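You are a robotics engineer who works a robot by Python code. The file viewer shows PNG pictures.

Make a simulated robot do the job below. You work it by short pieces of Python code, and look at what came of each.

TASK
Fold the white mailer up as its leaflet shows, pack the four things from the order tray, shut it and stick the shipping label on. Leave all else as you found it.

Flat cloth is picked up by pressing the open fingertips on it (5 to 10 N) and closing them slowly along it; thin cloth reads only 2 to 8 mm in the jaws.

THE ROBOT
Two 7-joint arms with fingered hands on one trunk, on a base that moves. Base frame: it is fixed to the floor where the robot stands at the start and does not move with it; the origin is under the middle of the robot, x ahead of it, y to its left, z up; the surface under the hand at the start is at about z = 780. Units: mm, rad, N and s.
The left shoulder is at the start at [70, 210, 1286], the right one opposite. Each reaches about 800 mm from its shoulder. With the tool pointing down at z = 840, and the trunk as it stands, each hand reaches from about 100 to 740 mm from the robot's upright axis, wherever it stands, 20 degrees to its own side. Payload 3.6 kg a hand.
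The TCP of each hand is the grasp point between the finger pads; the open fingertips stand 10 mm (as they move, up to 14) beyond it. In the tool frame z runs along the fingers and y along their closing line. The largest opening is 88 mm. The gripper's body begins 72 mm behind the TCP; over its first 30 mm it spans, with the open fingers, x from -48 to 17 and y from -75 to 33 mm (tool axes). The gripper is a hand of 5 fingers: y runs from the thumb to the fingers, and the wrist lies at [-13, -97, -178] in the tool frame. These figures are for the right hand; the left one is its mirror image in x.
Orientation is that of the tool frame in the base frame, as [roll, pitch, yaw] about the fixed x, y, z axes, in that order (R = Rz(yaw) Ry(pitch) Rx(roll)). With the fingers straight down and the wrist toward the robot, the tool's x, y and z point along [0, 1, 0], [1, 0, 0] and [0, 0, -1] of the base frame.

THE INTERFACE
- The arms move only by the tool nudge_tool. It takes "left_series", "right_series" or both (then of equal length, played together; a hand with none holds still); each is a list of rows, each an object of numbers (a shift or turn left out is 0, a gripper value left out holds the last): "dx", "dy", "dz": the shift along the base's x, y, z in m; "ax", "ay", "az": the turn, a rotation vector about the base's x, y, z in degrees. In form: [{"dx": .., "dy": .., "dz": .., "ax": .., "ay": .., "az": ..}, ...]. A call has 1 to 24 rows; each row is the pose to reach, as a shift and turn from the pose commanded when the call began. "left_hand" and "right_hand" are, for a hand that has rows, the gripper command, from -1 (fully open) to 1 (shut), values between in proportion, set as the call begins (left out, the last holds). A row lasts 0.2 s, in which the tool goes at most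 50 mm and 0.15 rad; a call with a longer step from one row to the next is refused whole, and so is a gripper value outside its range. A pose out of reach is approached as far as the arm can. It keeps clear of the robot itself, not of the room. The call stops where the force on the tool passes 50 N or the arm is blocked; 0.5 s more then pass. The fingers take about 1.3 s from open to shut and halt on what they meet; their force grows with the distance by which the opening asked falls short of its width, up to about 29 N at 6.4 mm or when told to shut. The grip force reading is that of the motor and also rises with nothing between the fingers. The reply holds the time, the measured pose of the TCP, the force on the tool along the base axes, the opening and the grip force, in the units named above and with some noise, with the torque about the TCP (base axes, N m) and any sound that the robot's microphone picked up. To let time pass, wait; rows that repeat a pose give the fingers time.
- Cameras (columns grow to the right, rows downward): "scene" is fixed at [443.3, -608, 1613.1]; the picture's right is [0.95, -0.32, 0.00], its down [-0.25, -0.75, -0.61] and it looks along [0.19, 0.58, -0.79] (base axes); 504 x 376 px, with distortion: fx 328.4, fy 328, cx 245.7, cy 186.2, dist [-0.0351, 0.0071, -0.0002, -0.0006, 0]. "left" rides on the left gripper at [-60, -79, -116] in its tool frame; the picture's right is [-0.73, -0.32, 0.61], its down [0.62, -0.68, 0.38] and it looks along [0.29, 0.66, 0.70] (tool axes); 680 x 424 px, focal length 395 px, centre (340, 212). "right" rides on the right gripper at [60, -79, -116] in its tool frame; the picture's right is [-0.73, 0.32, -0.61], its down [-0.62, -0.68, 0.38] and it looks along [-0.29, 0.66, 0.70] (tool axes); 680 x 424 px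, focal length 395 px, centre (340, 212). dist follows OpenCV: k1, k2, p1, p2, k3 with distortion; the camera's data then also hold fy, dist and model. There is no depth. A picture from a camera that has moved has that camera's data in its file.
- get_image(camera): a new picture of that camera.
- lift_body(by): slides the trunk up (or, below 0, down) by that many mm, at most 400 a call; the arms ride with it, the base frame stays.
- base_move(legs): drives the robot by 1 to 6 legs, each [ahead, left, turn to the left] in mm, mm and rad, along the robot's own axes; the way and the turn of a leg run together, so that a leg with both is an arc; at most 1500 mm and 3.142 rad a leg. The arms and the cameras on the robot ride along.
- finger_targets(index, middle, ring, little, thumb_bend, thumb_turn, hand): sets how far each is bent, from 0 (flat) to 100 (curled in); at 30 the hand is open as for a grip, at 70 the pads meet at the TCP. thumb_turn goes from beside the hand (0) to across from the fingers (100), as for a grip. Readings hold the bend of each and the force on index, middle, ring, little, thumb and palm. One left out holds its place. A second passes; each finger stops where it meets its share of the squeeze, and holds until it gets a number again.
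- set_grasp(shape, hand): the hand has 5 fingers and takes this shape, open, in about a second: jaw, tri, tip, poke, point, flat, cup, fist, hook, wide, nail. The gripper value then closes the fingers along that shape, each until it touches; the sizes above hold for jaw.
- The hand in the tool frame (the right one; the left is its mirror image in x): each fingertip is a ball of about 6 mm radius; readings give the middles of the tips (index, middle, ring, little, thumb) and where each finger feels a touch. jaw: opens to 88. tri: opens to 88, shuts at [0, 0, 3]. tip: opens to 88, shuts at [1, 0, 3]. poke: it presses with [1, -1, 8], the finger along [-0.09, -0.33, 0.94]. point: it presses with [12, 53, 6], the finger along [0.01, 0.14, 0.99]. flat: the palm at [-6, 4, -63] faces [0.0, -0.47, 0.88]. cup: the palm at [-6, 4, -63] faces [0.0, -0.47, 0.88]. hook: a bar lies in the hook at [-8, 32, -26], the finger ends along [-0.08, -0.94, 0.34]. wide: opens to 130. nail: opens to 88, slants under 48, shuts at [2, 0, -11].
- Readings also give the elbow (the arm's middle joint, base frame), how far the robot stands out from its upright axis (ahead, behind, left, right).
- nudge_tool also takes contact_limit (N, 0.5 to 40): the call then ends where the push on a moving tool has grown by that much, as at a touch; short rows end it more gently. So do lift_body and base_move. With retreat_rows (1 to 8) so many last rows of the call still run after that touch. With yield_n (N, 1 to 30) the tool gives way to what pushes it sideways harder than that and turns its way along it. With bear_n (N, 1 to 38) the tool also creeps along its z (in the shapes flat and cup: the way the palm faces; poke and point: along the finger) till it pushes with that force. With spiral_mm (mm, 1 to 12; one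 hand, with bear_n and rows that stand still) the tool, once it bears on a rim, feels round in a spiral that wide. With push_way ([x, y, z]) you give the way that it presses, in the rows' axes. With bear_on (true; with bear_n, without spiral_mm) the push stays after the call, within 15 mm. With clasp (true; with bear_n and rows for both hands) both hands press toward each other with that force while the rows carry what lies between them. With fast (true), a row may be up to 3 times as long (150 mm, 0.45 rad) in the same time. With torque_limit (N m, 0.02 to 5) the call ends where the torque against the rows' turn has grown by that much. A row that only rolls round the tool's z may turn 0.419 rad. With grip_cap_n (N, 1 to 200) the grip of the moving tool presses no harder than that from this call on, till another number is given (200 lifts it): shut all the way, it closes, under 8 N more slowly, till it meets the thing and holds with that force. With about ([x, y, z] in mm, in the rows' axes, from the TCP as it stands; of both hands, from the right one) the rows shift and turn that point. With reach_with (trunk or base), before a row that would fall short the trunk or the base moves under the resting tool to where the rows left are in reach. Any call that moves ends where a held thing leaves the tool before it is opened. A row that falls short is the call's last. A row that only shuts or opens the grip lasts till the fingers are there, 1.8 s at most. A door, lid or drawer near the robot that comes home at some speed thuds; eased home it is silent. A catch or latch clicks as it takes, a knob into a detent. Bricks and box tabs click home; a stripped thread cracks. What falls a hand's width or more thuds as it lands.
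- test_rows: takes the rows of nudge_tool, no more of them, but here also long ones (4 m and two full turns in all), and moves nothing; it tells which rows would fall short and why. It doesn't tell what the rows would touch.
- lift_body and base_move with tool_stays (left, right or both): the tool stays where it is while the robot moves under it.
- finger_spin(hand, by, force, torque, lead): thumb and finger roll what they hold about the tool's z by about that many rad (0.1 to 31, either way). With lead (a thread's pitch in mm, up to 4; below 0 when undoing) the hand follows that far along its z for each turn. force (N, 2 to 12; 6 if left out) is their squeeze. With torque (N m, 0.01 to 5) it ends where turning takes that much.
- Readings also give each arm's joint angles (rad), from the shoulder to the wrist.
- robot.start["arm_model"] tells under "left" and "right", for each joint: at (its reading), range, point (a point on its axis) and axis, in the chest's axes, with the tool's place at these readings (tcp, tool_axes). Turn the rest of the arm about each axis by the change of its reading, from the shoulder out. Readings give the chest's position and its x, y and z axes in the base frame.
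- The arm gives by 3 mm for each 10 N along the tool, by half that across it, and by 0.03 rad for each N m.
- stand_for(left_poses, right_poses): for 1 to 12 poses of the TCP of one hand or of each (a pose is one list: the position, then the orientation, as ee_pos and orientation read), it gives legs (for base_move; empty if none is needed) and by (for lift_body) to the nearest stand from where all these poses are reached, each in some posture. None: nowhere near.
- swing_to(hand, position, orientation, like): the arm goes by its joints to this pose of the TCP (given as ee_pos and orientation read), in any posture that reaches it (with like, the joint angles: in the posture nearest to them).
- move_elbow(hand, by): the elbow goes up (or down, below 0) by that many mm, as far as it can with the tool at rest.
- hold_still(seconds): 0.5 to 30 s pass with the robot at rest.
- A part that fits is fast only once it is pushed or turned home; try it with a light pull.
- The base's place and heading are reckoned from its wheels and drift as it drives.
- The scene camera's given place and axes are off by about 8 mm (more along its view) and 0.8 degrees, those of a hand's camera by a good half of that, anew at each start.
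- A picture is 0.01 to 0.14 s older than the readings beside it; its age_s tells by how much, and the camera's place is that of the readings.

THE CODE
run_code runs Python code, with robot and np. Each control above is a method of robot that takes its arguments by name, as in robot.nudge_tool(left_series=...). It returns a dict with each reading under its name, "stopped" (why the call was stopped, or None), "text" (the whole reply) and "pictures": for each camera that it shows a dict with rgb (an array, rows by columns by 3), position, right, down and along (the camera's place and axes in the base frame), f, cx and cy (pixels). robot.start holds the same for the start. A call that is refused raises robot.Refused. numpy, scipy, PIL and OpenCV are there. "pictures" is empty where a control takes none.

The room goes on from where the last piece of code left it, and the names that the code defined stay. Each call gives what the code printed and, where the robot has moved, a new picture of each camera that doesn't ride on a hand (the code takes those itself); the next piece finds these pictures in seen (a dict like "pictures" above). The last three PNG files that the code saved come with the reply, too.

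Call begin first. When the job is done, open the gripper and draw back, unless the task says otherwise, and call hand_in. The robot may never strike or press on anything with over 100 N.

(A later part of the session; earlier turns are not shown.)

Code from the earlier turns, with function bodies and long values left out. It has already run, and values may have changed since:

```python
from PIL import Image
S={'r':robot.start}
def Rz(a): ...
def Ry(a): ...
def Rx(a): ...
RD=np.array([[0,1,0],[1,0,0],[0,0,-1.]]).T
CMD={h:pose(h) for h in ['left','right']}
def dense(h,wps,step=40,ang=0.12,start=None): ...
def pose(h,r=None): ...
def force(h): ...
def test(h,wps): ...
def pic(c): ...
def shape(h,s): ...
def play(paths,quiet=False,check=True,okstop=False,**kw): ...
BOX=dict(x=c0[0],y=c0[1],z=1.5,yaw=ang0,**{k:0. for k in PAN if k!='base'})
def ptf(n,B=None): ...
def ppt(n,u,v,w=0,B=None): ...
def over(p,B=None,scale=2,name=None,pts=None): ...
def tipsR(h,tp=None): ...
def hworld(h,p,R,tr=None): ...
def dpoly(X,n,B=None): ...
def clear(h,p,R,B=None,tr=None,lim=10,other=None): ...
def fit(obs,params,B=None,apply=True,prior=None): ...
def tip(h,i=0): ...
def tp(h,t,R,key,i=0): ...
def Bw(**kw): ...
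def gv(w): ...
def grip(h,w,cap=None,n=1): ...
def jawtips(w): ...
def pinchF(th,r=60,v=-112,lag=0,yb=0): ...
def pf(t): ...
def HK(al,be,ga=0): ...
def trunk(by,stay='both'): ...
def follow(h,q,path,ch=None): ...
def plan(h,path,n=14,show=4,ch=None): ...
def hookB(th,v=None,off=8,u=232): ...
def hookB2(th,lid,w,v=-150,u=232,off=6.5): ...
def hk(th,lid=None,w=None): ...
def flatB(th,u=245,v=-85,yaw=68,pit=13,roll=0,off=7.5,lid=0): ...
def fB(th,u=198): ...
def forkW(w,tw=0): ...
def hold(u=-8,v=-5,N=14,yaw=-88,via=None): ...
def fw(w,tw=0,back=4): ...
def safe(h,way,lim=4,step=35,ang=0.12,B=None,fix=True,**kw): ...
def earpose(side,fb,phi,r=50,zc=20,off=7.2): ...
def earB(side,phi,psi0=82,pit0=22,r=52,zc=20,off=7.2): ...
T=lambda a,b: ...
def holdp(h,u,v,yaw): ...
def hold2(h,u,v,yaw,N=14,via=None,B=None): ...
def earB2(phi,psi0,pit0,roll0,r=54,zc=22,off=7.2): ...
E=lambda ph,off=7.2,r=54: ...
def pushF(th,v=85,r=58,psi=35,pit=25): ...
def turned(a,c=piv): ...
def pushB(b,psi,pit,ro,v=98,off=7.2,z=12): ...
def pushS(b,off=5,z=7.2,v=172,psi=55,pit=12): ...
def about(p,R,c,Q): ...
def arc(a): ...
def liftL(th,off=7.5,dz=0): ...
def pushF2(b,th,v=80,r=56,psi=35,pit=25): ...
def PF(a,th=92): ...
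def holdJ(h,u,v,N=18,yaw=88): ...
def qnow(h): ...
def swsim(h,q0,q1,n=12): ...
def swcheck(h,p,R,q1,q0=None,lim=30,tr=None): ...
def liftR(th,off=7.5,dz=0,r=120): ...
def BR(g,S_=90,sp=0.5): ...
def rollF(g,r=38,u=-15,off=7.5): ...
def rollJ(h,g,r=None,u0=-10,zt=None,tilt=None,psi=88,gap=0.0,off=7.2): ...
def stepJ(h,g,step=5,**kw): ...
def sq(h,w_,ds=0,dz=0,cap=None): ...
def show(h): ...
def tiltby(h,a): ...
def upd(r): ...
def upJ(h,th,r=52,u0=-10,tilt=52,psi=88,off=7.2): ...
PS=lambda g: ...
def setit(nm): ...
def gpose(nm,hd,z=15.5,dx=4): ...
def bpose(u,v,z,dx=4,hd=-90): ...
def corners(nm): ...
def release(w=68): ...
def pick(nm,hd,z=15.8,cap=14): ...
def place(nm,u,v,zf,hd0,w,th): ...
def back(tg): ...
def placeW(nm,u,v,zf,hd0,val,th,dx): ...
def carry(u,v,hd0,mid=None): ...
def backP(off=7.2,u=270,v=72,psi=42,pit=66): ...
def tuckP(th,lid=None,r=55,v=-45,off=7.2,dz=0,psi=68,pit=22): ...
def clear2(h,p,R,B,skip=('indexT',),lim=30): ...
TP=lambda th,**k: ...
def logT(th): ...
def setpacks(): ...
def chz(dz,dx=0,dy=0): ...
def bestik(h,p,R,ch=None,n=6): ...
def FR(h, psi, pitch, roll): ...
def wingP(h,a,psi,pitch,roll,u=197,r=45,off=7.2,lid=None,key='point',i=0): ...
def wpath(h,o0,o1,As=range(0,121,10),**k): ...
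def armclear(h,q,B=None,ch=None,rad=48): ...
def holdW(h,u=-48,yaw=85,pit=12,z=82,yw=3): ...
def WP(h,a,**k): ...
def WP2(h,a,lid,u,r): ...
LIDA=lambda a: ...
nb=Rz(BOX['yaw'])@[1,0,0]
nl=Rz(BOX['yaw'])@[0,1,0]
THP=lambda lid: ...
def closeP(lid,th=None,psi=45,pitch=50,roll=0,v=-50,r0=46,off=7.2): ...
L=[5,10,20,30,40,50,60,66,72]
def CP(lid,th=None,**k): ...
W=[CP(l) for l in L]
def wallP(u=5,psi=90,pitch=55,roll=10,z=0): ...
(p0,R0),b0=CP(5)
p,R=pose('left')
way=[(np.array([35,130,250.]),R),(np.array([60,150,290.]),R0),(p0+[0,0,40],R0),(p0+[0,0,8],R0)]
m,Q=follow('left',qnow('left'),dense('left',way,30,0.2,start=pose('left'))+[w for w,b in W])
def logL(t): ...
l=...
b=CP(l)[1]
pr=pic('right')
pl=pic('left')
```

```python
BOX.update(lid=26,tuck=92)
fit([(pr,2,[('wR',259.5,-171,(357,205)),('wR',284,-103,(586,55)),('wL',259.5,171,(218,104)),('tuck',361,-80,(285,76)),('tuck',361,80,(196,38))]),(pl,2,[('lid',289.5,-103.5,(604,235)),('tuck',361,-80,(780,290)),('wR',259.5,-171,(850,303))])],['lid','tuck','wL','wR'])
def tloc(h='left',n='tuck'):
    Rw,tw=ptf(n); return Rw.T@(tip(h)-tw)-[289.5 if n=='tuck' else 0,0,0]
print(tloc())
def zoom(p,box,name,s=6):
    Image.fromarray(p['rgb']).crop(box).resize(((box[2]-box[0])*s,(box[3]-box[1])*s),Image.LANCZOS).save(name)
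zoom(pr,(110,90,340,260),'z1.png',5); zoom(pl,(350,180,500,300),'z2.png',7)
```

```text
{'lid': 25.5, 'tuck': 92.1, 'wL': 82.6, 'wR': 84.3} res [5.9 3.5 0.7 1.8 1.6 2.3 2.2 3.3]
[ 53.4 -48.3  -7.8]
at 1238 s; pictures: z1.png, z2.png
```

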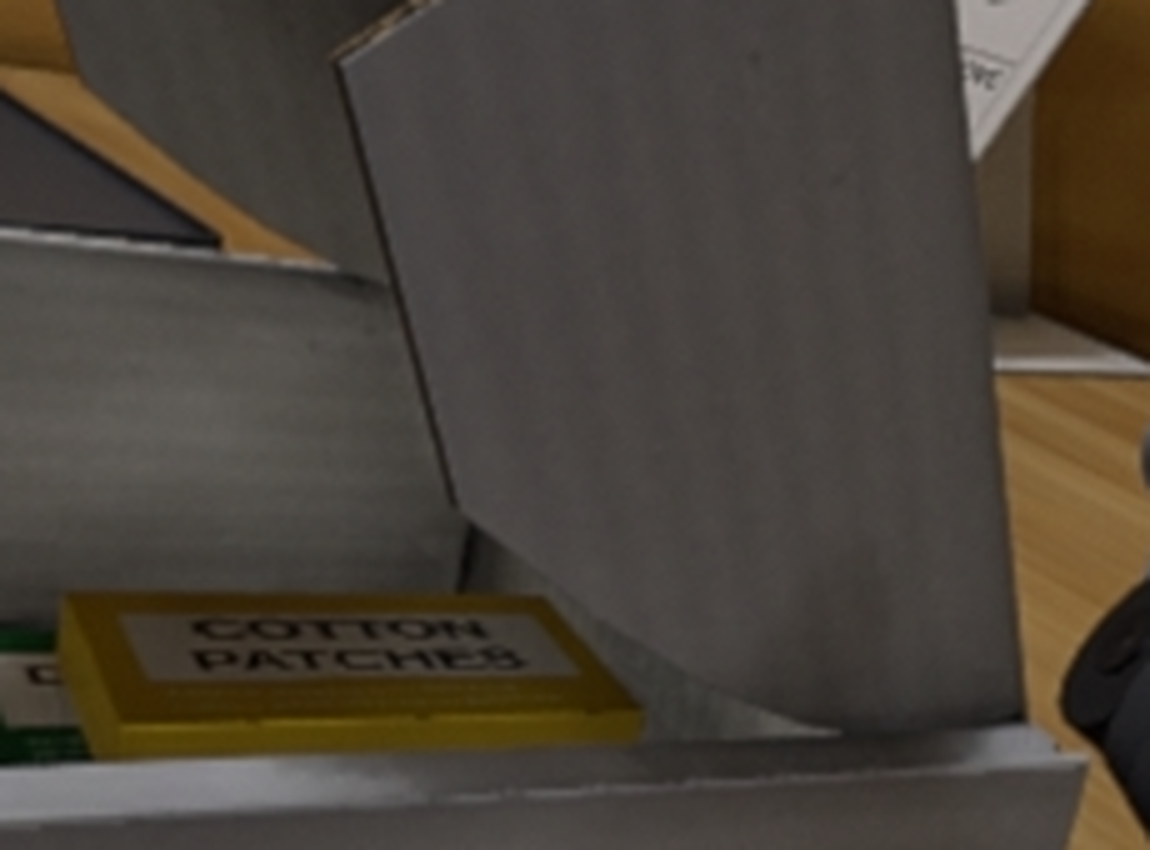

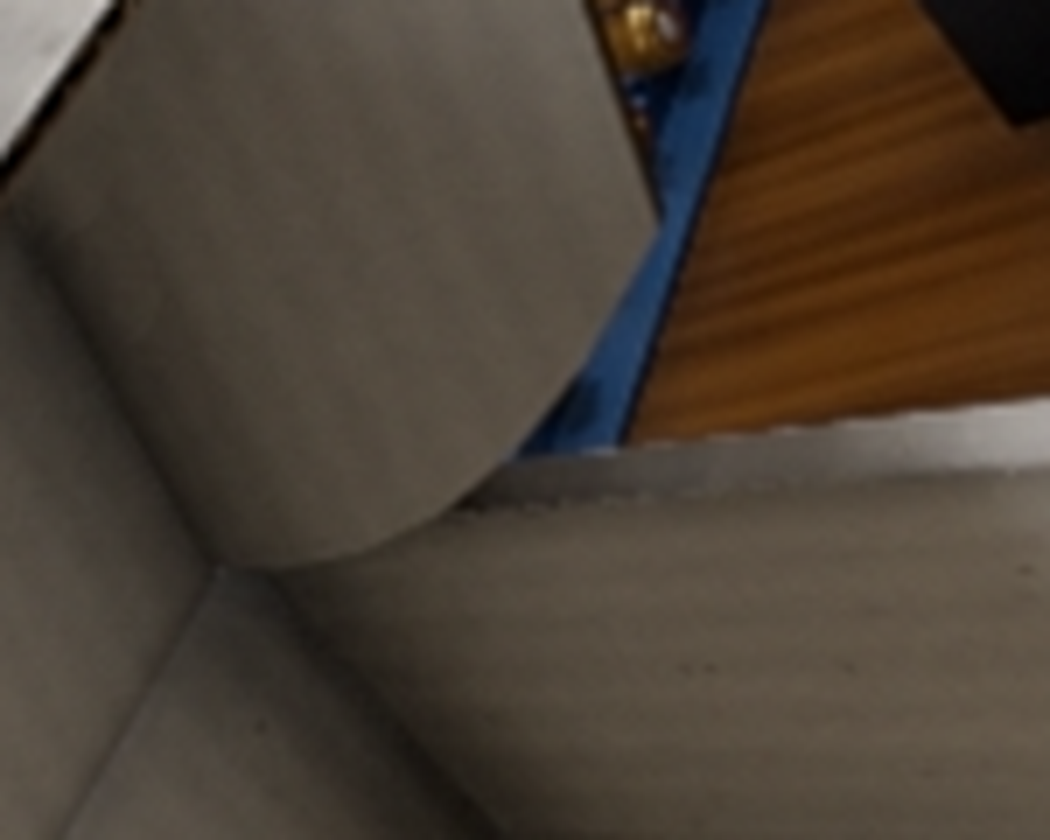

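```python
def CP2(lid,th,r,v=-48.5,off=7.4):
    b=Bw(lid=lid,tuck=th); R=FR('left',np.interp(lid,[5,60],[58,48]),np.interp(lid,[5,30,60],[72,62,54]),np.interp(lid,[5,60],[5,8]))
    return tp('left',ppt('tuck',289.5+r,v,-off,b),R,'point'),b
CMD['left']=pose('left')
for l,th,r in [(26,96,53),(27,99,52.5),(30,100,52.2),(34,100,51.8),(38,100,51.4),(42,100,51)]:
    w,b=CP2(l,th,r); play({'left':dense('left',[w],5)}); logL(l)
    if S['r']['left_finger forces'][0]>8: break
pr=pic('right'); over(pr,b,2,'r.png')
pl=pic('left'); over(pl,b,2,'l.png')
```

```text
26 L [2.5, 0.0, 0.0, 0.1, 0.1] [ 0.8 -0.5  2.3] R [0.1, 0.0, 0.1, 0.0, 0.1] [-0.8  0.3 -0.6]
27 L [2.7, 0.0, 0.1, 0.0, 0.1] [-0.9 -1.8  4. ] R [0.0, 0.0, 0.0, 0.0, 0.0] [-0.7  0.7 -0.6]
30 L [2.5, 0.0, 0.2, 0.0, 0.0] [-1.4  0.7  1.7] R [0.0, 0.0, 0.0, 0.0, 0.0] [-0.1  0.5  0.1]
34 L [1.6, 0.0, 0.0, 0.0, 0.1] [-0.3  0.4  0.8] R [0.0, 0.1, 0.0, 0.0, 0.0] [-0.1 -0.3  1. ]
38 L [0.0, 0.1, 0.0, 0.1, 0.0] [ 0.  -0.4  0. ] R [0.0, 0.0, 0.0, 0.0, 0.0] [ 0.8 -0.1 -0.6]
42 L [0.0, 0.0, 0.1, 0.0, 0.1] [ 0.1 -0.4  0. ] R [0.1, 0.1, 0.0, 0.0, 0.0] [ 0.3 -0.2 -0.1]
at 1244 s; pictures: scene, r.png, l.png
```

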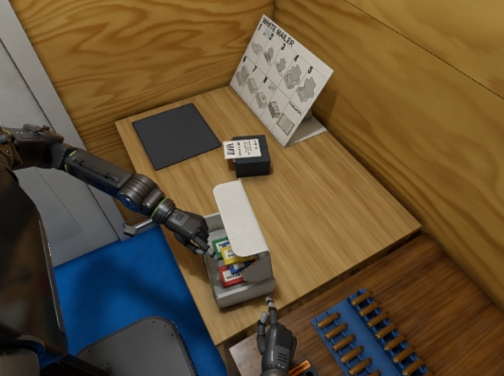

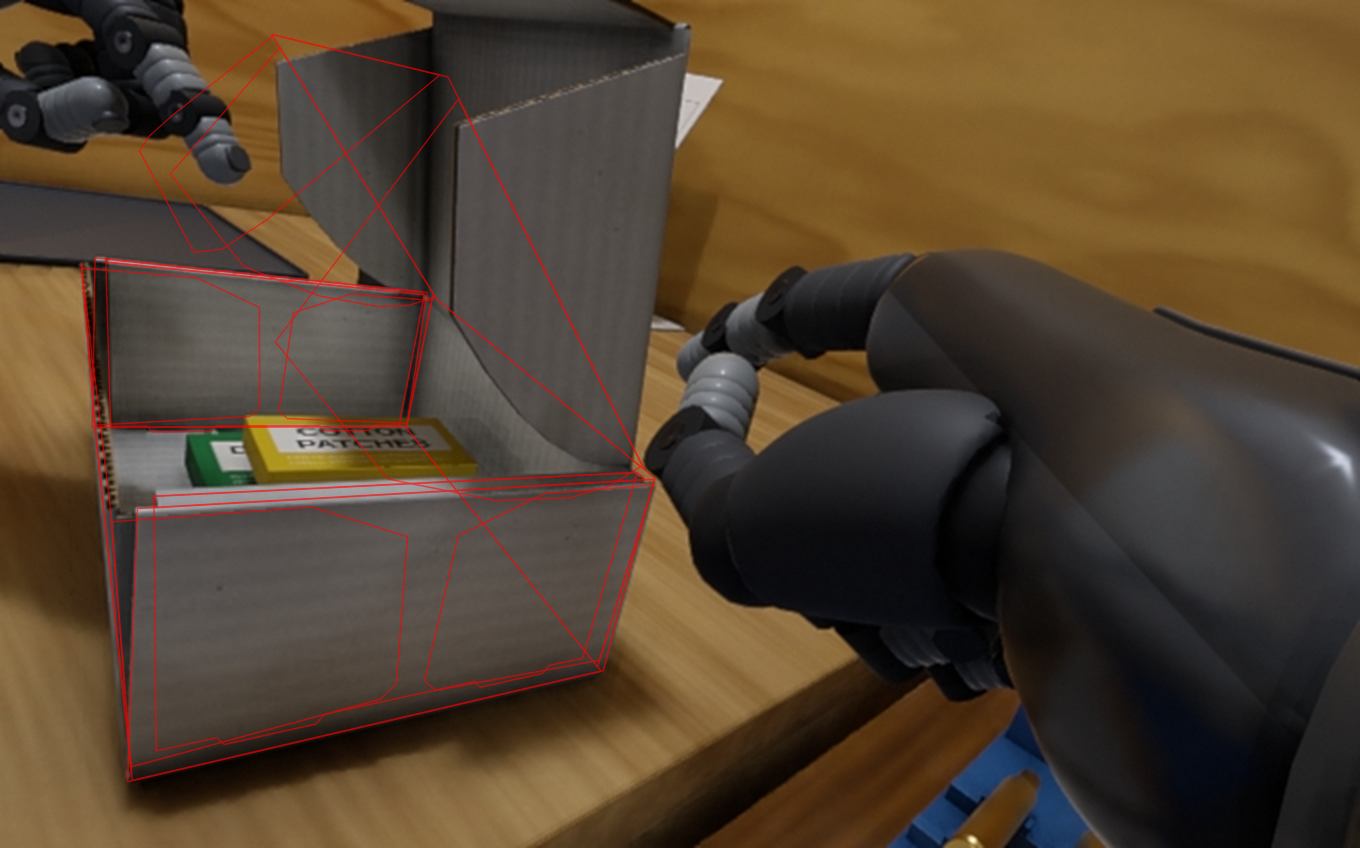

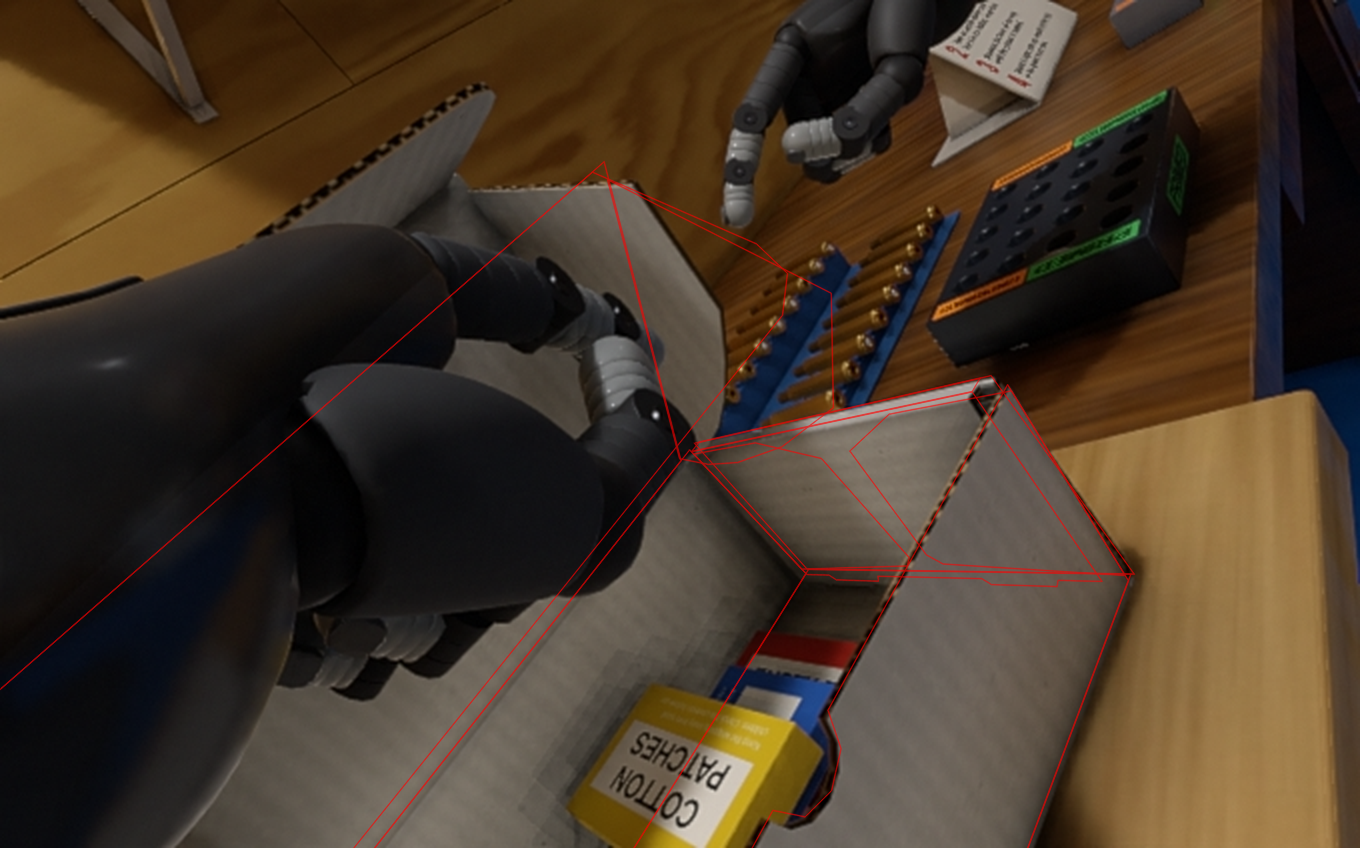

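```python
BOX.update(lid=12,tuck=72)
fit([(pr,2,[('wR',259.5,-171,(456,126)),('wR',284,-103,(686,56)),('wL',259.5,171,(278,66)),('lid',289.5,-103.5,(684,26))]),(pl,2,[('tuck',361,-80,(486,87)),('wR',259.5,-171,(638,186)),('wR',211.5,-171,(722,308))])],['lid','tuck','wL','wR'])
p,R=pose('left'); safe('left',[(p+[-25,10,30],R),(p+[-15,20,125],R)],lim=5,fix=False)
shape('left','jaw'); grip('left',54,cap=200); JT=tipsR('left'); print(JT)
```

```text
{'lid': 12.9, 'tuck': 77.2, 'wL': 94.9, 'wR': 84.7} res [4.6 4.2 0.5 1.6 6.5 1.1 4.1]
Traceback (most recent call last):
  File "code241", line 3, in <module>
    p,R=pose('left'); safe('left',[(p+[-25,10,30],R),(p+[-15,20,125],R)],lim=5,fix=False)
                      ~~~~^^^^^^^^^^^^^^^^^^^^^^^^^^^^^^^^^^^^^^^^^^^^^^^^^^^^^^^^^^^^^^^
  File "code89", line 7, in safe
    r=play({h:dense(h,way,step,ang)},**kw)
  File "code23", line 15, in play
    if 'fall short' in t: raise Short(t.split('\nleft fingertips')[0].split('\nright fingertips')[0])
                          ^^^^^^^^^^^^^^^^^^^^^^^^^^^^^^^^^^^^^^^^^^^^^^^^^^^^^^^^^^^^^^^^^^^^^^^^^^^
Short: left hand would fall short: row 5 (row 5: joint 4 at its end (1 is at the shoulder); short by 27.0 mm and 0.0 rad; the last pose is in reach with the trunk moved by 50.0 mm; with reach_with the robot looks for a place from which the rows are in reach)
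at 1244 s; pictures: scene
```

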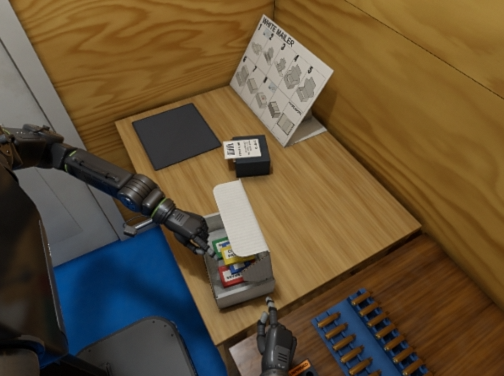

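```python
def forkP(lid,th,a=24,v=-40,w=54,tr=None,off=7.4,gapT=0,h='left',yaw=0,B=None):
    tr=jawtips(w) if tr is None else tr
    b=dict(B or BOX); b.update(lid=lid,tuck=th)
    f=(tr[0]+tr[1])/2; t=tr[4]; D=np.linalg.norm((f-t)[1:])
    P1=ppt('lid',289.5-a,v,-off,b)
    rs=np.linspace(5,90,341); P2=np.array([ppt('tuck',289.5+r,v,-off-gapT,b) for r in (5,90)]); P2=P2[0]+(P2[1]-P2[0])*((rs-5)/85)[:,None]
    i=np.abs(np.linalg.norm(P2-P1,axis=1)-D).argmin(); c=Rz(b['yaw']).T@(P1-P2[i])
    inc=np.degrees(np.arctan2(c[2],c[0])); own=np.degrees(np.arctan2(-(f-t)[2],(f-t)[1]))
    R=Rz(b['yaw']+yaw)@Ry(-(inc-own))@RD
    return (P1-R@(f*([-1,1,1] if h=='left' else 1)),R),b,rs[i],inc
BOX.update(wL=86,wR=85,tuck=74)
TH=lambda l: np.interp(l,[13,40,50,58,68],[74,74,84,102,102])
LL=[13,20,30,40,50,58,63,68]
for l in LL:
    w,b,r,inc=forkP(l,TH(l),a=np.interp(l,[13,58],[20,28])); print(l,w[0].round(),r,round(inc),clear('left',*w,B=b,tr=jawtips(54),lim=8,other=hworld('right',*wallP(-10))))
Wf=[forkP(l,TH(l),a=np.interp(l,[13,58],[20,28]))[0] for l in LL]
for dz in (0,60,110):
    print(dz); plan('left',Wf,n=8,show=2,ch=chz(dz)); plan('right',[wallP(-10,z=30),wallP(-10)],n=4,show=1,ch=chz(dz))
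```

```text
13 [156. 116. 216.] 48.75 -27 {'lid': ('indexT', 0.3), 'tuck': ('thumbT', 0.1)}
20 [140. 119. 209.] 48.0 -21 {'lid': ('indexT', 0.3), 'tuck': ('thumbT', 0.1)}
30 [120. 123. 197.] 46.75 -13 {'lid': ('indexT', 0.4), 'tuck': ('thumbT', 0.1)}
40 [103. 126. 181.] 45.25 -5 {'lid': ('indexT', 0.4), 'tuck': ('thumbT', 0.1)}
50 [ 89. 129. 158.] 47.0 11 {'lid': ('indexT', 0.3), 'tuck': ('thumbT', 0.1)}
58 [ 84. 130. 133.] 53.75 34 {'lid': ('indexT', 0.2), 'tuck': ('thumbT', 0.1)}
63 [ 79. 131. 123.] 53.75 39 {'lid': ('indexT', 0.2), 'tuck': ('thumbT', 0.1)}
68 [ 76. 131. 112.] 53.75 44 {'F': ('thumbT', 2.8), 'lid': ('indexT', 0.2), 'tuck': ('thumbT', 0.1)}
0
0.03 [1.6, 0.3, -1.7, 1.7, 1.4, -1.4, 1.2] [0.4, 0.6, -1.5, 2.1, -1.0, -1.3, 1.6] [ 56. 405. 453.]
0.03 [1.6, 0.3, -1.7, 1.7, 1.4, -1.4, 1.2] [0.4, 0.6, -1.5, 2.1, -1.0, -1.3, 1.6] [ 56. 405. 453.]
0.84 [1.0, 1.0, -1.7, 1.8, 0.1, 0.4, 0.9] [0.9, 1.0, -1.7, 1.7, 0.1, 0.5, 0.8] [-105. -337.  352.]
60
0.03 [1.5, 0.3, -1.8, 1.6, 1.3, -1.3, 1.2] [0.5, 0.5, -1.7, 1.9, -1.0, -1.4, 1.8] [ 55. 399. 484.]
0.03 [1.4, 0.3, -1.6, 1.6, 1.2, -1.4, 1.2] [0.5, 0.5, -1.7, 1.9, -1.0, -1.4, 1.8] [ 51. 402. 462.]
0.85 [0.8, 0.9, -1.7, 1.6, 0.1, 0.5, 0.8] [0.8, 0.9, -1.7, 1.4, 0.2, 0.6, 0.7] [-100. -315.  375.]
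110
0.03 [1.2, 0.3, -1.5, 1.5, 1.0, -1.4, 1.1] [0.5, 0.4, -1.8, 1.6, -1.1, -1.4, 2.0] [ 36. 396. 458.]
0.03 [1.2, 0.3, -1.5, 1.5, 1.0, -1.4, 1.1] [0.5, 0.4, -1.8, 1.6, -1.1, -1.4, 2.0] [ 36. 396. 458.]
0.74 [0.6, 0.8, -1.5, 1.3, -0.0, 0.6, 0.8] [0.6, 0.7, -1.5, 1.2, -0.0, 0.7, 0.8] [-111. -290.  384.]
at 1244 s; pictures: none, as the robot has not moved
```

```python
def forkP(lid,th,a=None,v=-40,w=60,tr=None,off=7.4,gapT=0,yaw=-25,lean=10,B=None):
    tr=jawtips(w) if tr is None else tr; T=tr*[-1,1,1]
    a=np.interp(lid,[13,58],[22,30]) if a is None else a
    b=dict(B or BOX); b.update(lid=lid,tuck=th)
    R0=Rz(yaw)@Rx(-lean)@RD; d=R0@(T[0]-T[4]); D=np.hypot(d[0],d[2]); own=np.degrees(np.arctan2(d[2],d[0]))
    P1=ppt('lid',289.5-a,v,-off,b)
    rs=np.linspace(5,90,341); P2=np.array([ppt('tuck',289.5+r,v,-off-gapT,b) for r in (5,90)]); P2=P2[0]+(P2[1]-P2[0])*((rs-5)/85)[:,None]
    i=np.abs(np.linalg.norm(P2-P1,axis=1)-D).argmin(); c=Rz(b['yaw']).T@(P1-P2[i])
    inc=np.degrees(np.arctan2(c[2],c[0]))
    R=Rz(b['yaw'])@Ry(-(inc-own))@R0
    return (P1-R@T[0],R),b,rs[i],inc
for yaw,lean in [(-20,0),(-20,15),(-35,15),(-30,25),(-10,15)]:
    w_=52/np.cos(np.radians(yaw))+2
    F_=[forkP(l,TH(l),yaw=yaw,lean=lean,w=w_) for l in LL]
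    def cl(f):
        X,r_,tg=hworld('left',*f[0],jawtips(w_)); k=np.array([t not in('indexT','thumbT') for t in tg]); o=[]
        for n in ('lid','tuck','F','wL'):
            d=dpoly(X[k],n,f[1])-r_[k]; o.append((round(float(d.min()),1),n,np.array(tg)[k][d.argmin()]))
        return min(o)
    print(yaw,lean,round(w_),[f[2] for f in F_][::2],[cl(f) for f in F_[::3]+F_[-1:]])
    for dz in (0,70): plan('left',[f[0] for f in F_],n=6,show=1,ch=chz(dz))
```

```text
-20 0 57 [np.float64(44.25), np.float64(42.0), np.float64(42.25), np.float64(49.25)] [(4.1, 'lid', np.str_('middleT')), (3.8, 'lid', np.str_('middleT')), (5.0, 'lid', np.str_('middleT')), (5.0, 'lid', np.str_('middleT'))]
0.08 [1.4, 0.4, -1.5, 1.6, 1.4, -1.4, 0.7] [0.8, 0.7, -1.8, 2.2, -0.8, -1.2, 1.5] [ 43. 432. 406.]
0.13 [1.2, 0.4, -1.4, 1.5, 1.3, -1.3, 0.6] [0.5, 0.7, -1.7, 1.9, -1.0, -1.1, 1.6] [ 30. 425. 424.]
-20 15 57 [np.float64(44.25), np.float64(42.0), np.float64(42.25), np.float64(49.25)] [(1.5, 'lid', np.str_('middleT')), (0.9, 'lid', np.str_('middleT')), (3.2, 'lid', np.str_('middleT')), (3.2, 'lid', np.str_('middleT'))]
0.19 [1.3, 0.5, -1.4, 1.6, 1.6, -1.3, 0.7] [0.4, 0.8, -1.3, 2.2, -0.7, -0.7, 1.4] [ 30. 451. 385.]
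0.24 [1.1, 0.5, -1.3, 1.5, 1.4, -1.3, 0.6] [-0.0, 0.6, -0.9, 1.9, -0.8, -0.4, 1.3] [ 17. 441. 408.]
-35 15 65 [np.float64(40.75), np.float64(38.5), np.float64(38.5), np.float64(45.5)] [(3.5, 'lid', np.str_('middleT')), (2.7, 'lid', np.str_('middleT')), (4.7, 'tuck', np.str_('thumb2')), (4.7, 'tuck', np.str_('thumb2'))]
0.16 [1.2, 0.5, -1.3, 1.4, 1.8, -1.3, 0.3] [0.3, 0.9, -1.1, 2.2, -0.1, -0.5, 0.7] [ 31. 444. 376.]
0.12 [1.0, 0.4, -1.1, 1.3, 1.5, -1.4, 0.2] [0.0, 0.7, -0.9, 2.0, 0.0, -0.3, 0.3] [ 12. 424. 386.]
-30 25 62 [np.float64(42.25), np.float64(39.75), np.float64(40.0), np.float64(47.0)] [(0.9, 'lid', np.str_('middleT')), (0.1, 'lid', np.str_('middleT')), (3.3, 'lid', np.str_('middleT')), (3.3, 'lid', np.str_('middleT'))]
0.17 [1.2, 0.5, -1.2, 1.4, 1.8, -1.3, 0.4] [0.2, 0.8, -1.0, 2.1, 0.2, -0.4, 0.6] [ 21. 450. 355.]
0.14 [1.0, 0.4, -1.1, 1.3, 1.6, -1.4, 0.3] [0.1, 0.7, -0.9, 1.9, 0.4, -0.2, 0.2] [  3. 429. 374.]
-10 15 55 [np.float64(45.75), np.float64(43.5), np.float64(44.0), np.float64(51.25)] [(-0.1, 'lid', np.str_('middleT')), (-0.5, 'lid', np.str_('middleT')), (1.3, 'lid', np.str_('middleT')), (1.3, 'lid', np.str_('middleT'))]
0.24 [1.6, 0.5, -1.8, 1.6, 1.7, -1.1, 0.9] [0.9, 0.7, -1.9, 2.2, -0.8, -1.1, 1.9] [ 42. 448. 459.]
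0.1 [1.0, 0.4, -1.2, 1.6, 1.2, -1.4, 0.8] [0.1, 0.7, -1.1, 1.9, -1.1, -0.6, 1.7] [  9. 433. 386.]
at 1244 s; pictures: none, as the robot has not moved
```

```python
FK=dict(yaw=-22,lean=14,w=57,v=-72)
F_=[forkP(l,TH(l),**FK) for l in LL]
print([clear('left',*f[0],B=f[1],tr=jawtips(57),lim=12,other=hworld('right',*wallP(-15))).get('other') for f in F_])
trunk(70)
(p0,R0),b0=F_[0][:2]; p,R=pose('left')
way=[(p+[-15,10,40],R),(np.array([50,130,290.]),R),(p0+[0,0,75],R0)]
m,Q=follow('left',qnow('left'),dense('left',way,30,0.2,start=pose('left'))+[f[0] for f in F_]); print(m,[q.round(1).tolist() for q in Q[::4]],Q[-1].round(1))
```

```text
[None, None, None, None, None, None, None, None]
 None [-313.5  123.6  527.7]
left: pos [ 55.3 167.5 123.9] err [0. 0. 0.] 0.0deg F [ 0.3  0.1 -0.5] w 0.1 ff [0.0, 0.0, 0.0, 0.0, 0.1, 0.0] elb [-199.  548.  311.]
right: pos [ 96.7 -37.3 110. ] err [0. 0. 0.] 0.0deg F [-0.2  0.   1.2] w 81.1 ff [0.0, 0.1, 0.1, 0.0, 0.1, 0.0] elb [-233. -300.  308.]
0.03000000000000025 [[0.1, 0.9, -0.9, 2.1, 0.7, -0.2, -0.0], [0.1, 0.8, -0.7, 2.4, 0.6, -0.6, 0.1], [0.5, 0.6, -0.7, 2.3, 0.8, -1.2, 0.4], [1.2, 0.4, -1.3, 1.5, 1.5, -1.4, 0.7], [0.9, 0.6, -1.4, 1.9, 0.9, -1.0, 0.9], [0.2, 0.6, -1.2, 2.0, -0.8, -0.6, 1.3]] [ 0.2  0.6 -1.2  2.  -0.8 -0.6  1.3]
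at 1246 s; pictures: scene
```

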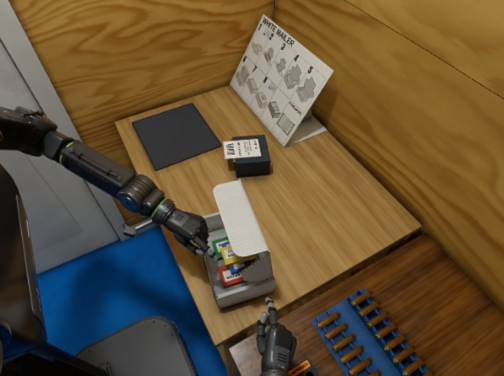

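```python
safe('left',way[:2],lim=5,fix=False)
shape('left','jaw'); grip('left',57,cap=200); JT=tipsR('left'); print(JT, jawtips(57))
FK['tr']=JT
F_=[forkP(l,TH(l),**FK) for l in LL]; (p0,R0),b0=F_[0][:2]
Rm=F_[2][0][1]
way=[(p0+[0,0,70],Rm),(p0+nb*12+[0,0,35],F_[1][0][1]),(p0+nb*7+[0,0,8],R0)]
m,Q=follow('left',qnow('left'),dense('left',way,30,0.2,start=pose('left'))+[f[0] for f in F_]); print(m,Q[-1].round(1))
safe('left',way,lim=3,step=25); print(qnow('left').round(1))
pr=pic('right'); over(pr,None,2,'r.png')
pl=pic('left'); over(pl,None,2,'l.png')
```

```text
left: pos [ 53.3 130.1 292.3] err [3.3 0.1 2.3] 0.1deg F [-0.1 -0.1 -0.5] w 0.1 ff [0.1, 0.0, 0.0, 0.1, 0.0, 0.0] elb [-167.  524.  298.]
   grip left 57.6 0.0 [0.1, 0.0, 0.1, 0.1, 0.0, 0.0] F [ 0.4  0.6 -0.1] 
[[  5.   33.6   3.1]
 [ -8.9  35.3   3.1]
 [-22.4  34.9   0.3]
 [-35.2  34.8 -10.4]
 [  0.2 -35.3   2.5]] [[  5.   33.9   2.4]
 [ -9.   34.5   3. ]
 [-23.   34.5   0. ]
 [-36.   33.9 -13.9]
 [  0.  -34.9   1.7]]
0.030000000000111715 [ 0.   0.6 -1.   2.  -0.7 -0.5  1.1]
left: pos [164.  100.3 222.1] err [-0.7 -1.8  0.2] 0.3deg F [-0.5  0.7  0.3] w 57.6 ff [0.0, 0.0, 0.1, 0.0, 0.1, 0.0] elb [ 34. 415. 420.]
[ 1.2  0.4 -1.4  1.4  1.5 -1.2  0.6]
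at 1255 s; pictures: scene, r.png, l.png
```

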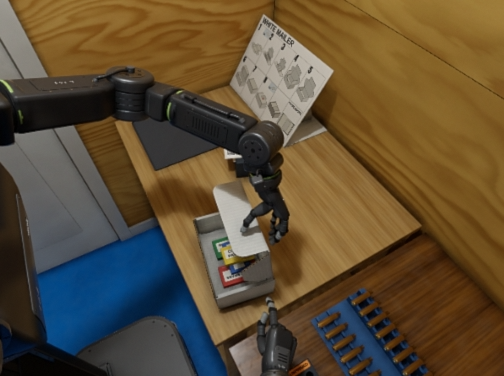

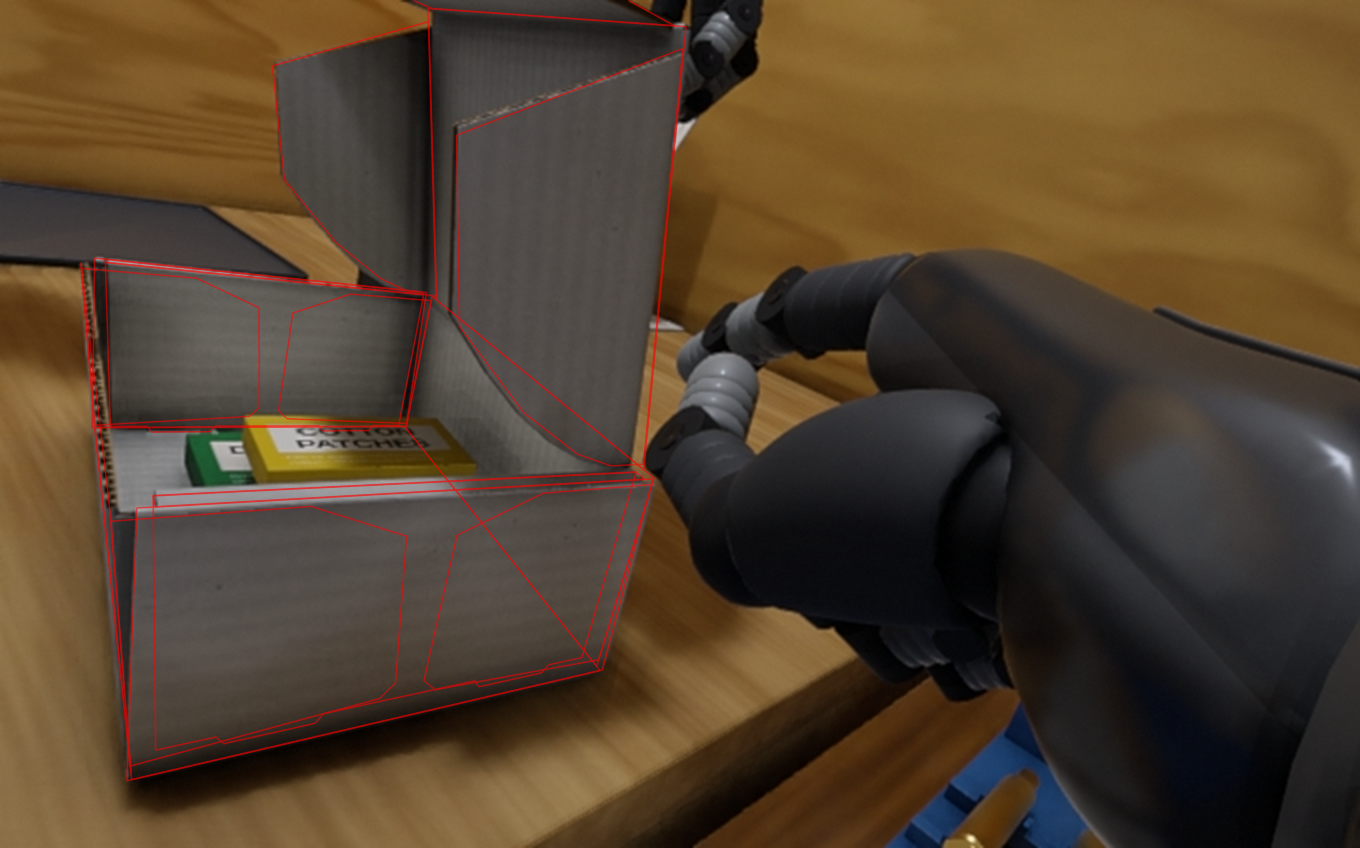

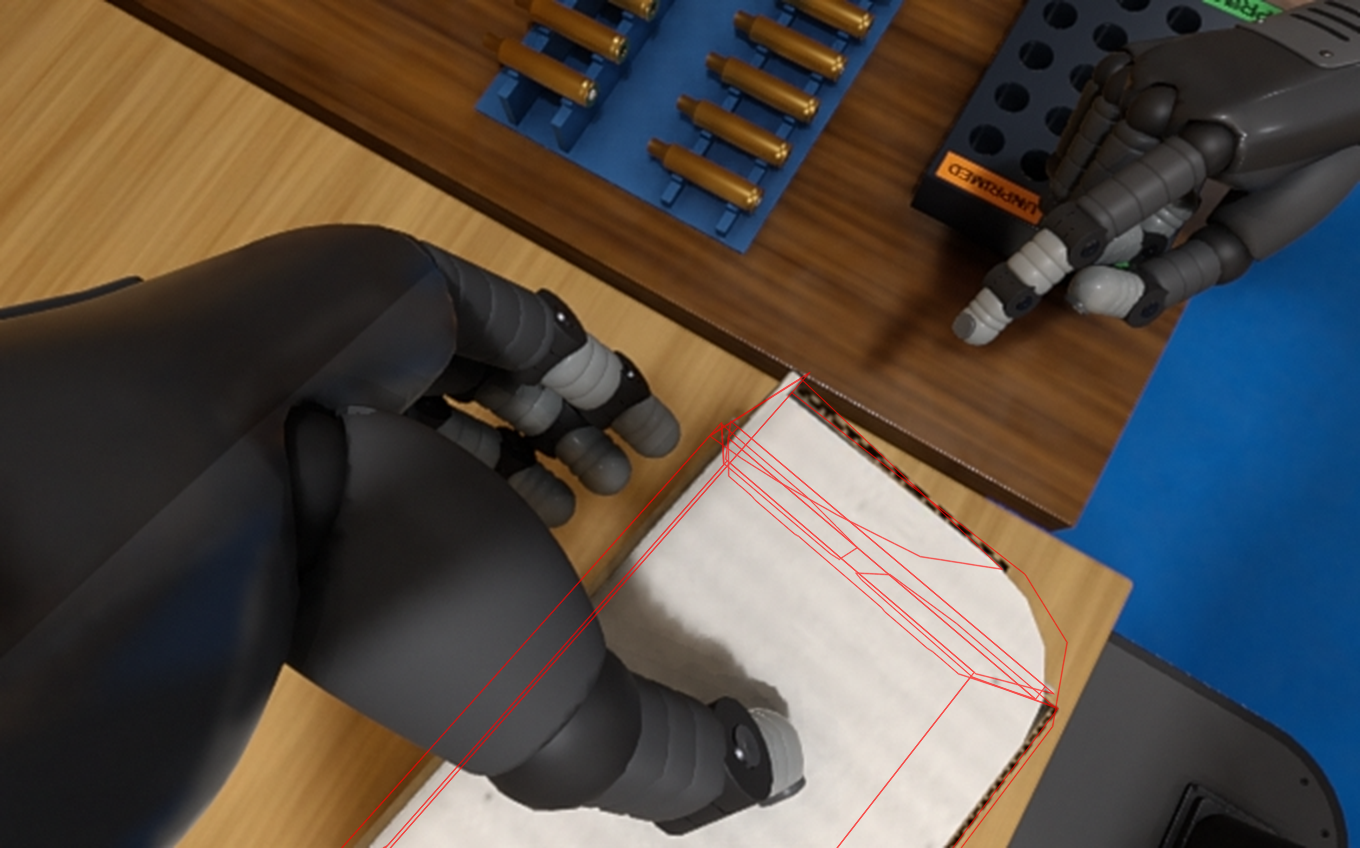

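```python
def wallP(u=15,v=-112.3,psi=88,pitch=58,roll=15,z=0): 
    t=ppt('base',u,v); t[2]=89+z; return tp('right',t,FR('right',psi,pitch,roll),'point')
way=[(wallP(z=20)[0]-nl*25,wallP()[1]),wallP(z=6)]
m,Q=follow('right',qnow('right'),dense('right',way,20,0.15,start=pose('right'))); print(m,Q[-1].round(1))
safe('right',way,lim=0,step=20); show('right')
pl=pic('left'); over(pl,None,2,'l.png')
pr=pic('right'); over(pr,None,2,'r.png')
```

```text
0.5668002930064637 [ 0.2  0.7 -0.7  1.5  2.1 -0.7 -1.5]
right: pos [112.8   7.   66.1] err [-0.3  1.  -0.5] 0.3deg F [ 0.4 -0.1  0.7] w 81.1 ff [0.1, 0.1, 0.0, 0.1, 0.1, 0.0] elb [-189. -268.  286.]
81.1 0.0 ff [0.1, 0.1, 0.0, 0.1, 0.1, 0.0] F [0.4 0.  0.7] idx [  14. -112.   92.] mid [  16. -190.  101.] th [   4. -145.   98.]
at 1259 s; pictures: scene, l.png, r.png
```

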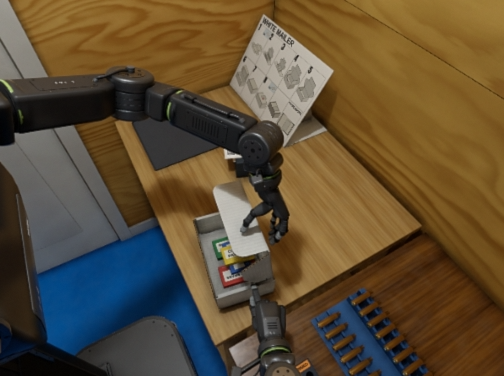

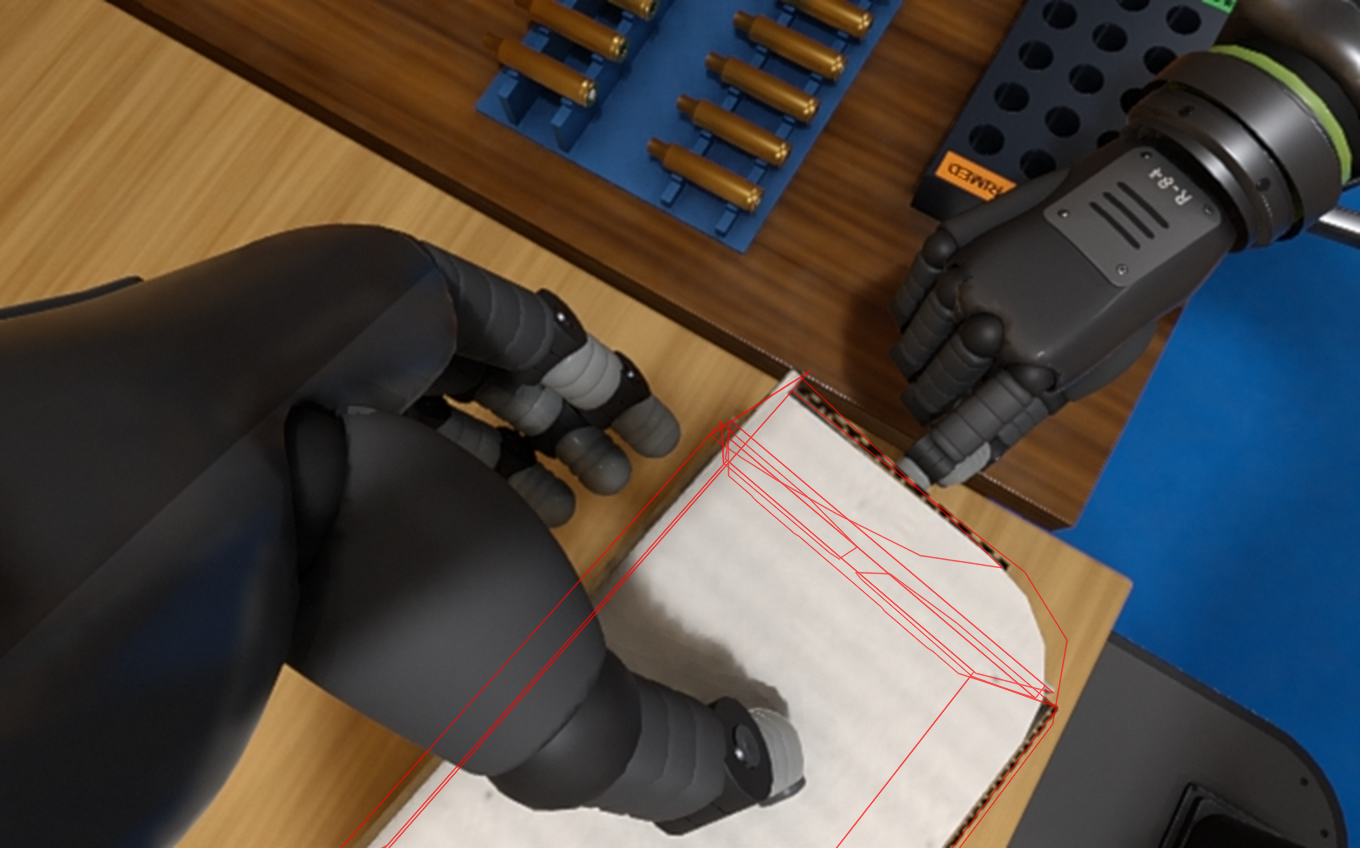

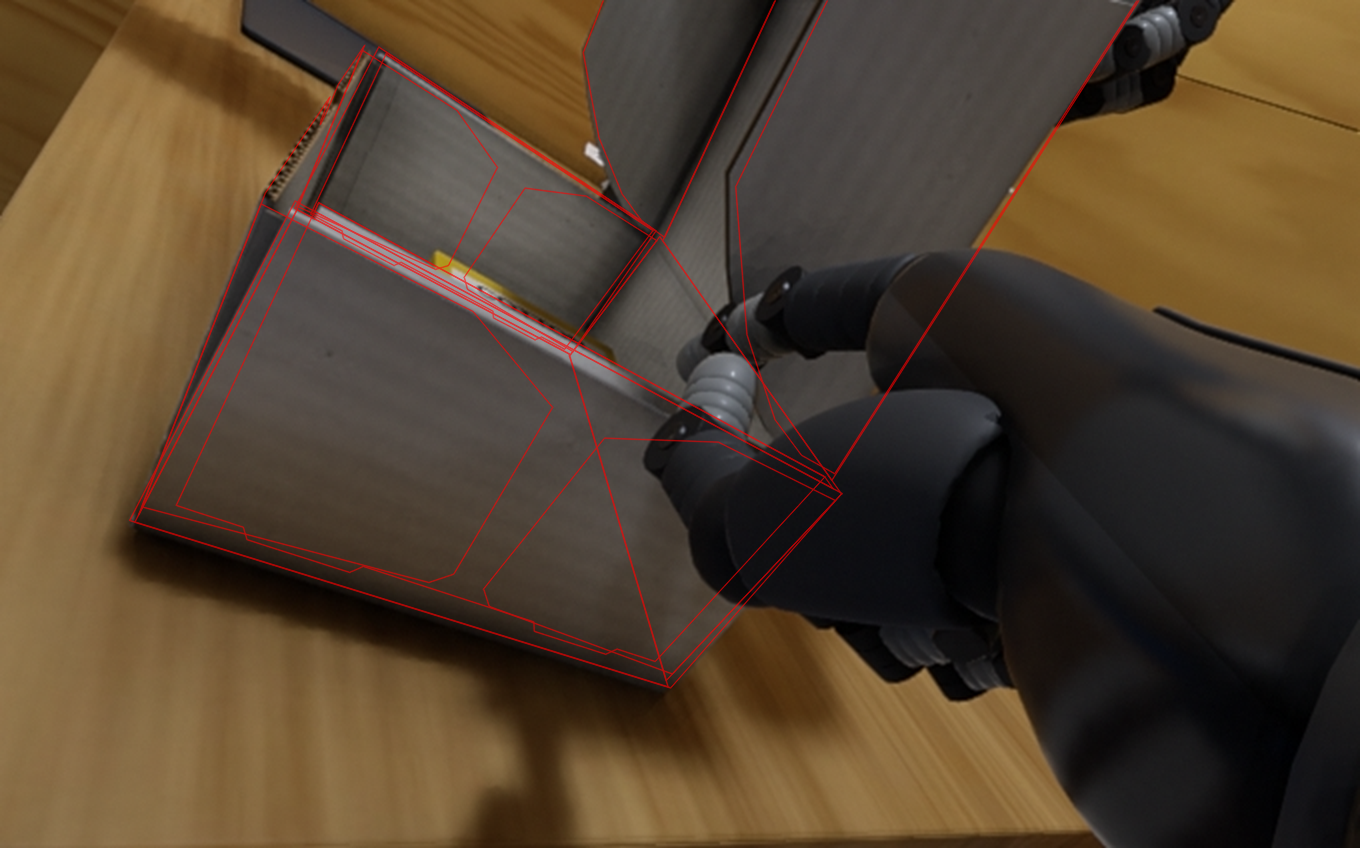

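```python
CMD['right']=pose('right')
for z in (2,0,-2,-3.5,-5,-6.5,-8):
    play({'right':[wallP(z=z)]},check=False); show('right')
    if S['r']['right_finger forces'][0]>8.5: break
CMD['left']=pose('left')
for l in [13,17,21,25,29,33,37,41,45]:
    w,b,r,inc=forkP(l,TH(l),**FK); play({'left':dense('left',[w],6)}); logL(l)
    if max(S['r']['left_finger forces'][:5])>7: break
pl=pic('left'); over(pl,b,2,'l.png')
pr=pic('right'); over(pr,b,2,'r.png')
```

```text
81.1 0.1 ff [0.0, 0.0, 0.0, 0.0, 0.0, 0.1] F [ 0.2  1.  -0.3] idx [  14. -113.   89.] mid [  17. -191.   97.] th [   5. -145.   95.] 
81.1 0.0 ff [0.0, 0.0, 0.0, 0.1, 0.0, 0.1] F [0.7 0.5 0. ] idx [  14. -113.   87.] mid [  16. -191.   95.] th [   4. -146.   93.] 
81.1 0.0 ff [0.0, 0.0, 0.0, 0.0, 0.0, 0.0] F [ 0.2  0.6 -0.2] idx [  14. -114.   86.] mid [  16. -192.   94.] th [   4. -147.   91.] 
81.1 0.0 ff [0.1, 0.0, 0.0, 0.0, 0.0, 0.0] F [-0.7  0.8  0.8] idx [  14. -113.   85.] mid [  16. -191.   93.] th [   5. -146.   90.] 
81.1 0.0 ff [0.5, 0.1, 0.1, 0.1, 0.0, 0.0] F [-0.   0.4  0.7] idx [  14. -114.   82.] mid [  16. -192.   91.] th [   4. -147.   88.] 
81.1 0.1 ff [0.7, 0.1, 0.1, 0.1, 0.0, 0.1] F [ 0.1 -1.   0.8] idx [  14. -114.   82.] mid [  16. -192.   90.] th [   4. -147.   88.] 
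0.0 0.0 ff [2.2, 0.1, 0.0, 0.0, 0.1, 0.0] F [ 0.6 -1.2  2.6] idx [  14. -114.   83.] mid [  15. -192.   89.] th [   3. -147.   86.] 
13 L [0.2, 0.0, 0.1, 0.0, 0.0] [ 0.2  0.1 -0.1] R [1.6, 0.0, 0.1, 0.0, 0.1] [ 0.6 -1.   0.9]
17 L [0.4, 0.1, 0.0, 0.0, 0.0] [0.1 0.3 0.2] R [2.9, 0.0, 0.1, 0.1, 0.0] [ 0.6 -1.6  3.1]
21 L [1.1, 0.0, 0.0, 0.0, 0.2] [0.6 0.3 2.2] R [2.7, 0.0, 0.1, 0.1, 0.0] [ 0.1 -1.5  3.3]
25 L [1.5, 0.0, 0.0, 0.0, 0.1] [1.5 0.1 2.4] R [2.7, 0.0, 0.0, 0.0, 0.0] [0.8 0.1 3.5]
29 L [3.9, 0.0, 0.1, 0.0, 0.4] [3.2 0.9 4.2] R [3.2, 0.0, 0.0, 0.0, 0.1] [-1.  -0.7  3.5]
33 L [2.8, 2.4, 0.0, 0.0, 0.4] [ 3.1 -0.8  6.3] R [2.0, 0.0, 0.1, 0.0, 0.1] [-0.4  0.1  2.4]
37 L [0.9, 1.3, 0.0, 0.0, 0.7] [ 1.1 -0.4  1.5] R [2.8, 0.0, 0.1, 0.1, 0.1] [-0.6 -1.   3.2]
41 L [0.0, 1.2, 0.0, 0.0, 1.1] [ 0.8 -0.3  2.2] R [2.0, 0.1, 0.1, 0.1, 0.1] [ 0.2 -1.4  2.5]
45 L [0.4, 0.3, 0.0, 0.1, 1.4] [0.6 0.8 2.8] R [2.9, 0.0, 0.0, 0.0, 0.0] [-0.6 -1.4  3.1]
at 1271 s; pictures: scene, l.png, r.png
```

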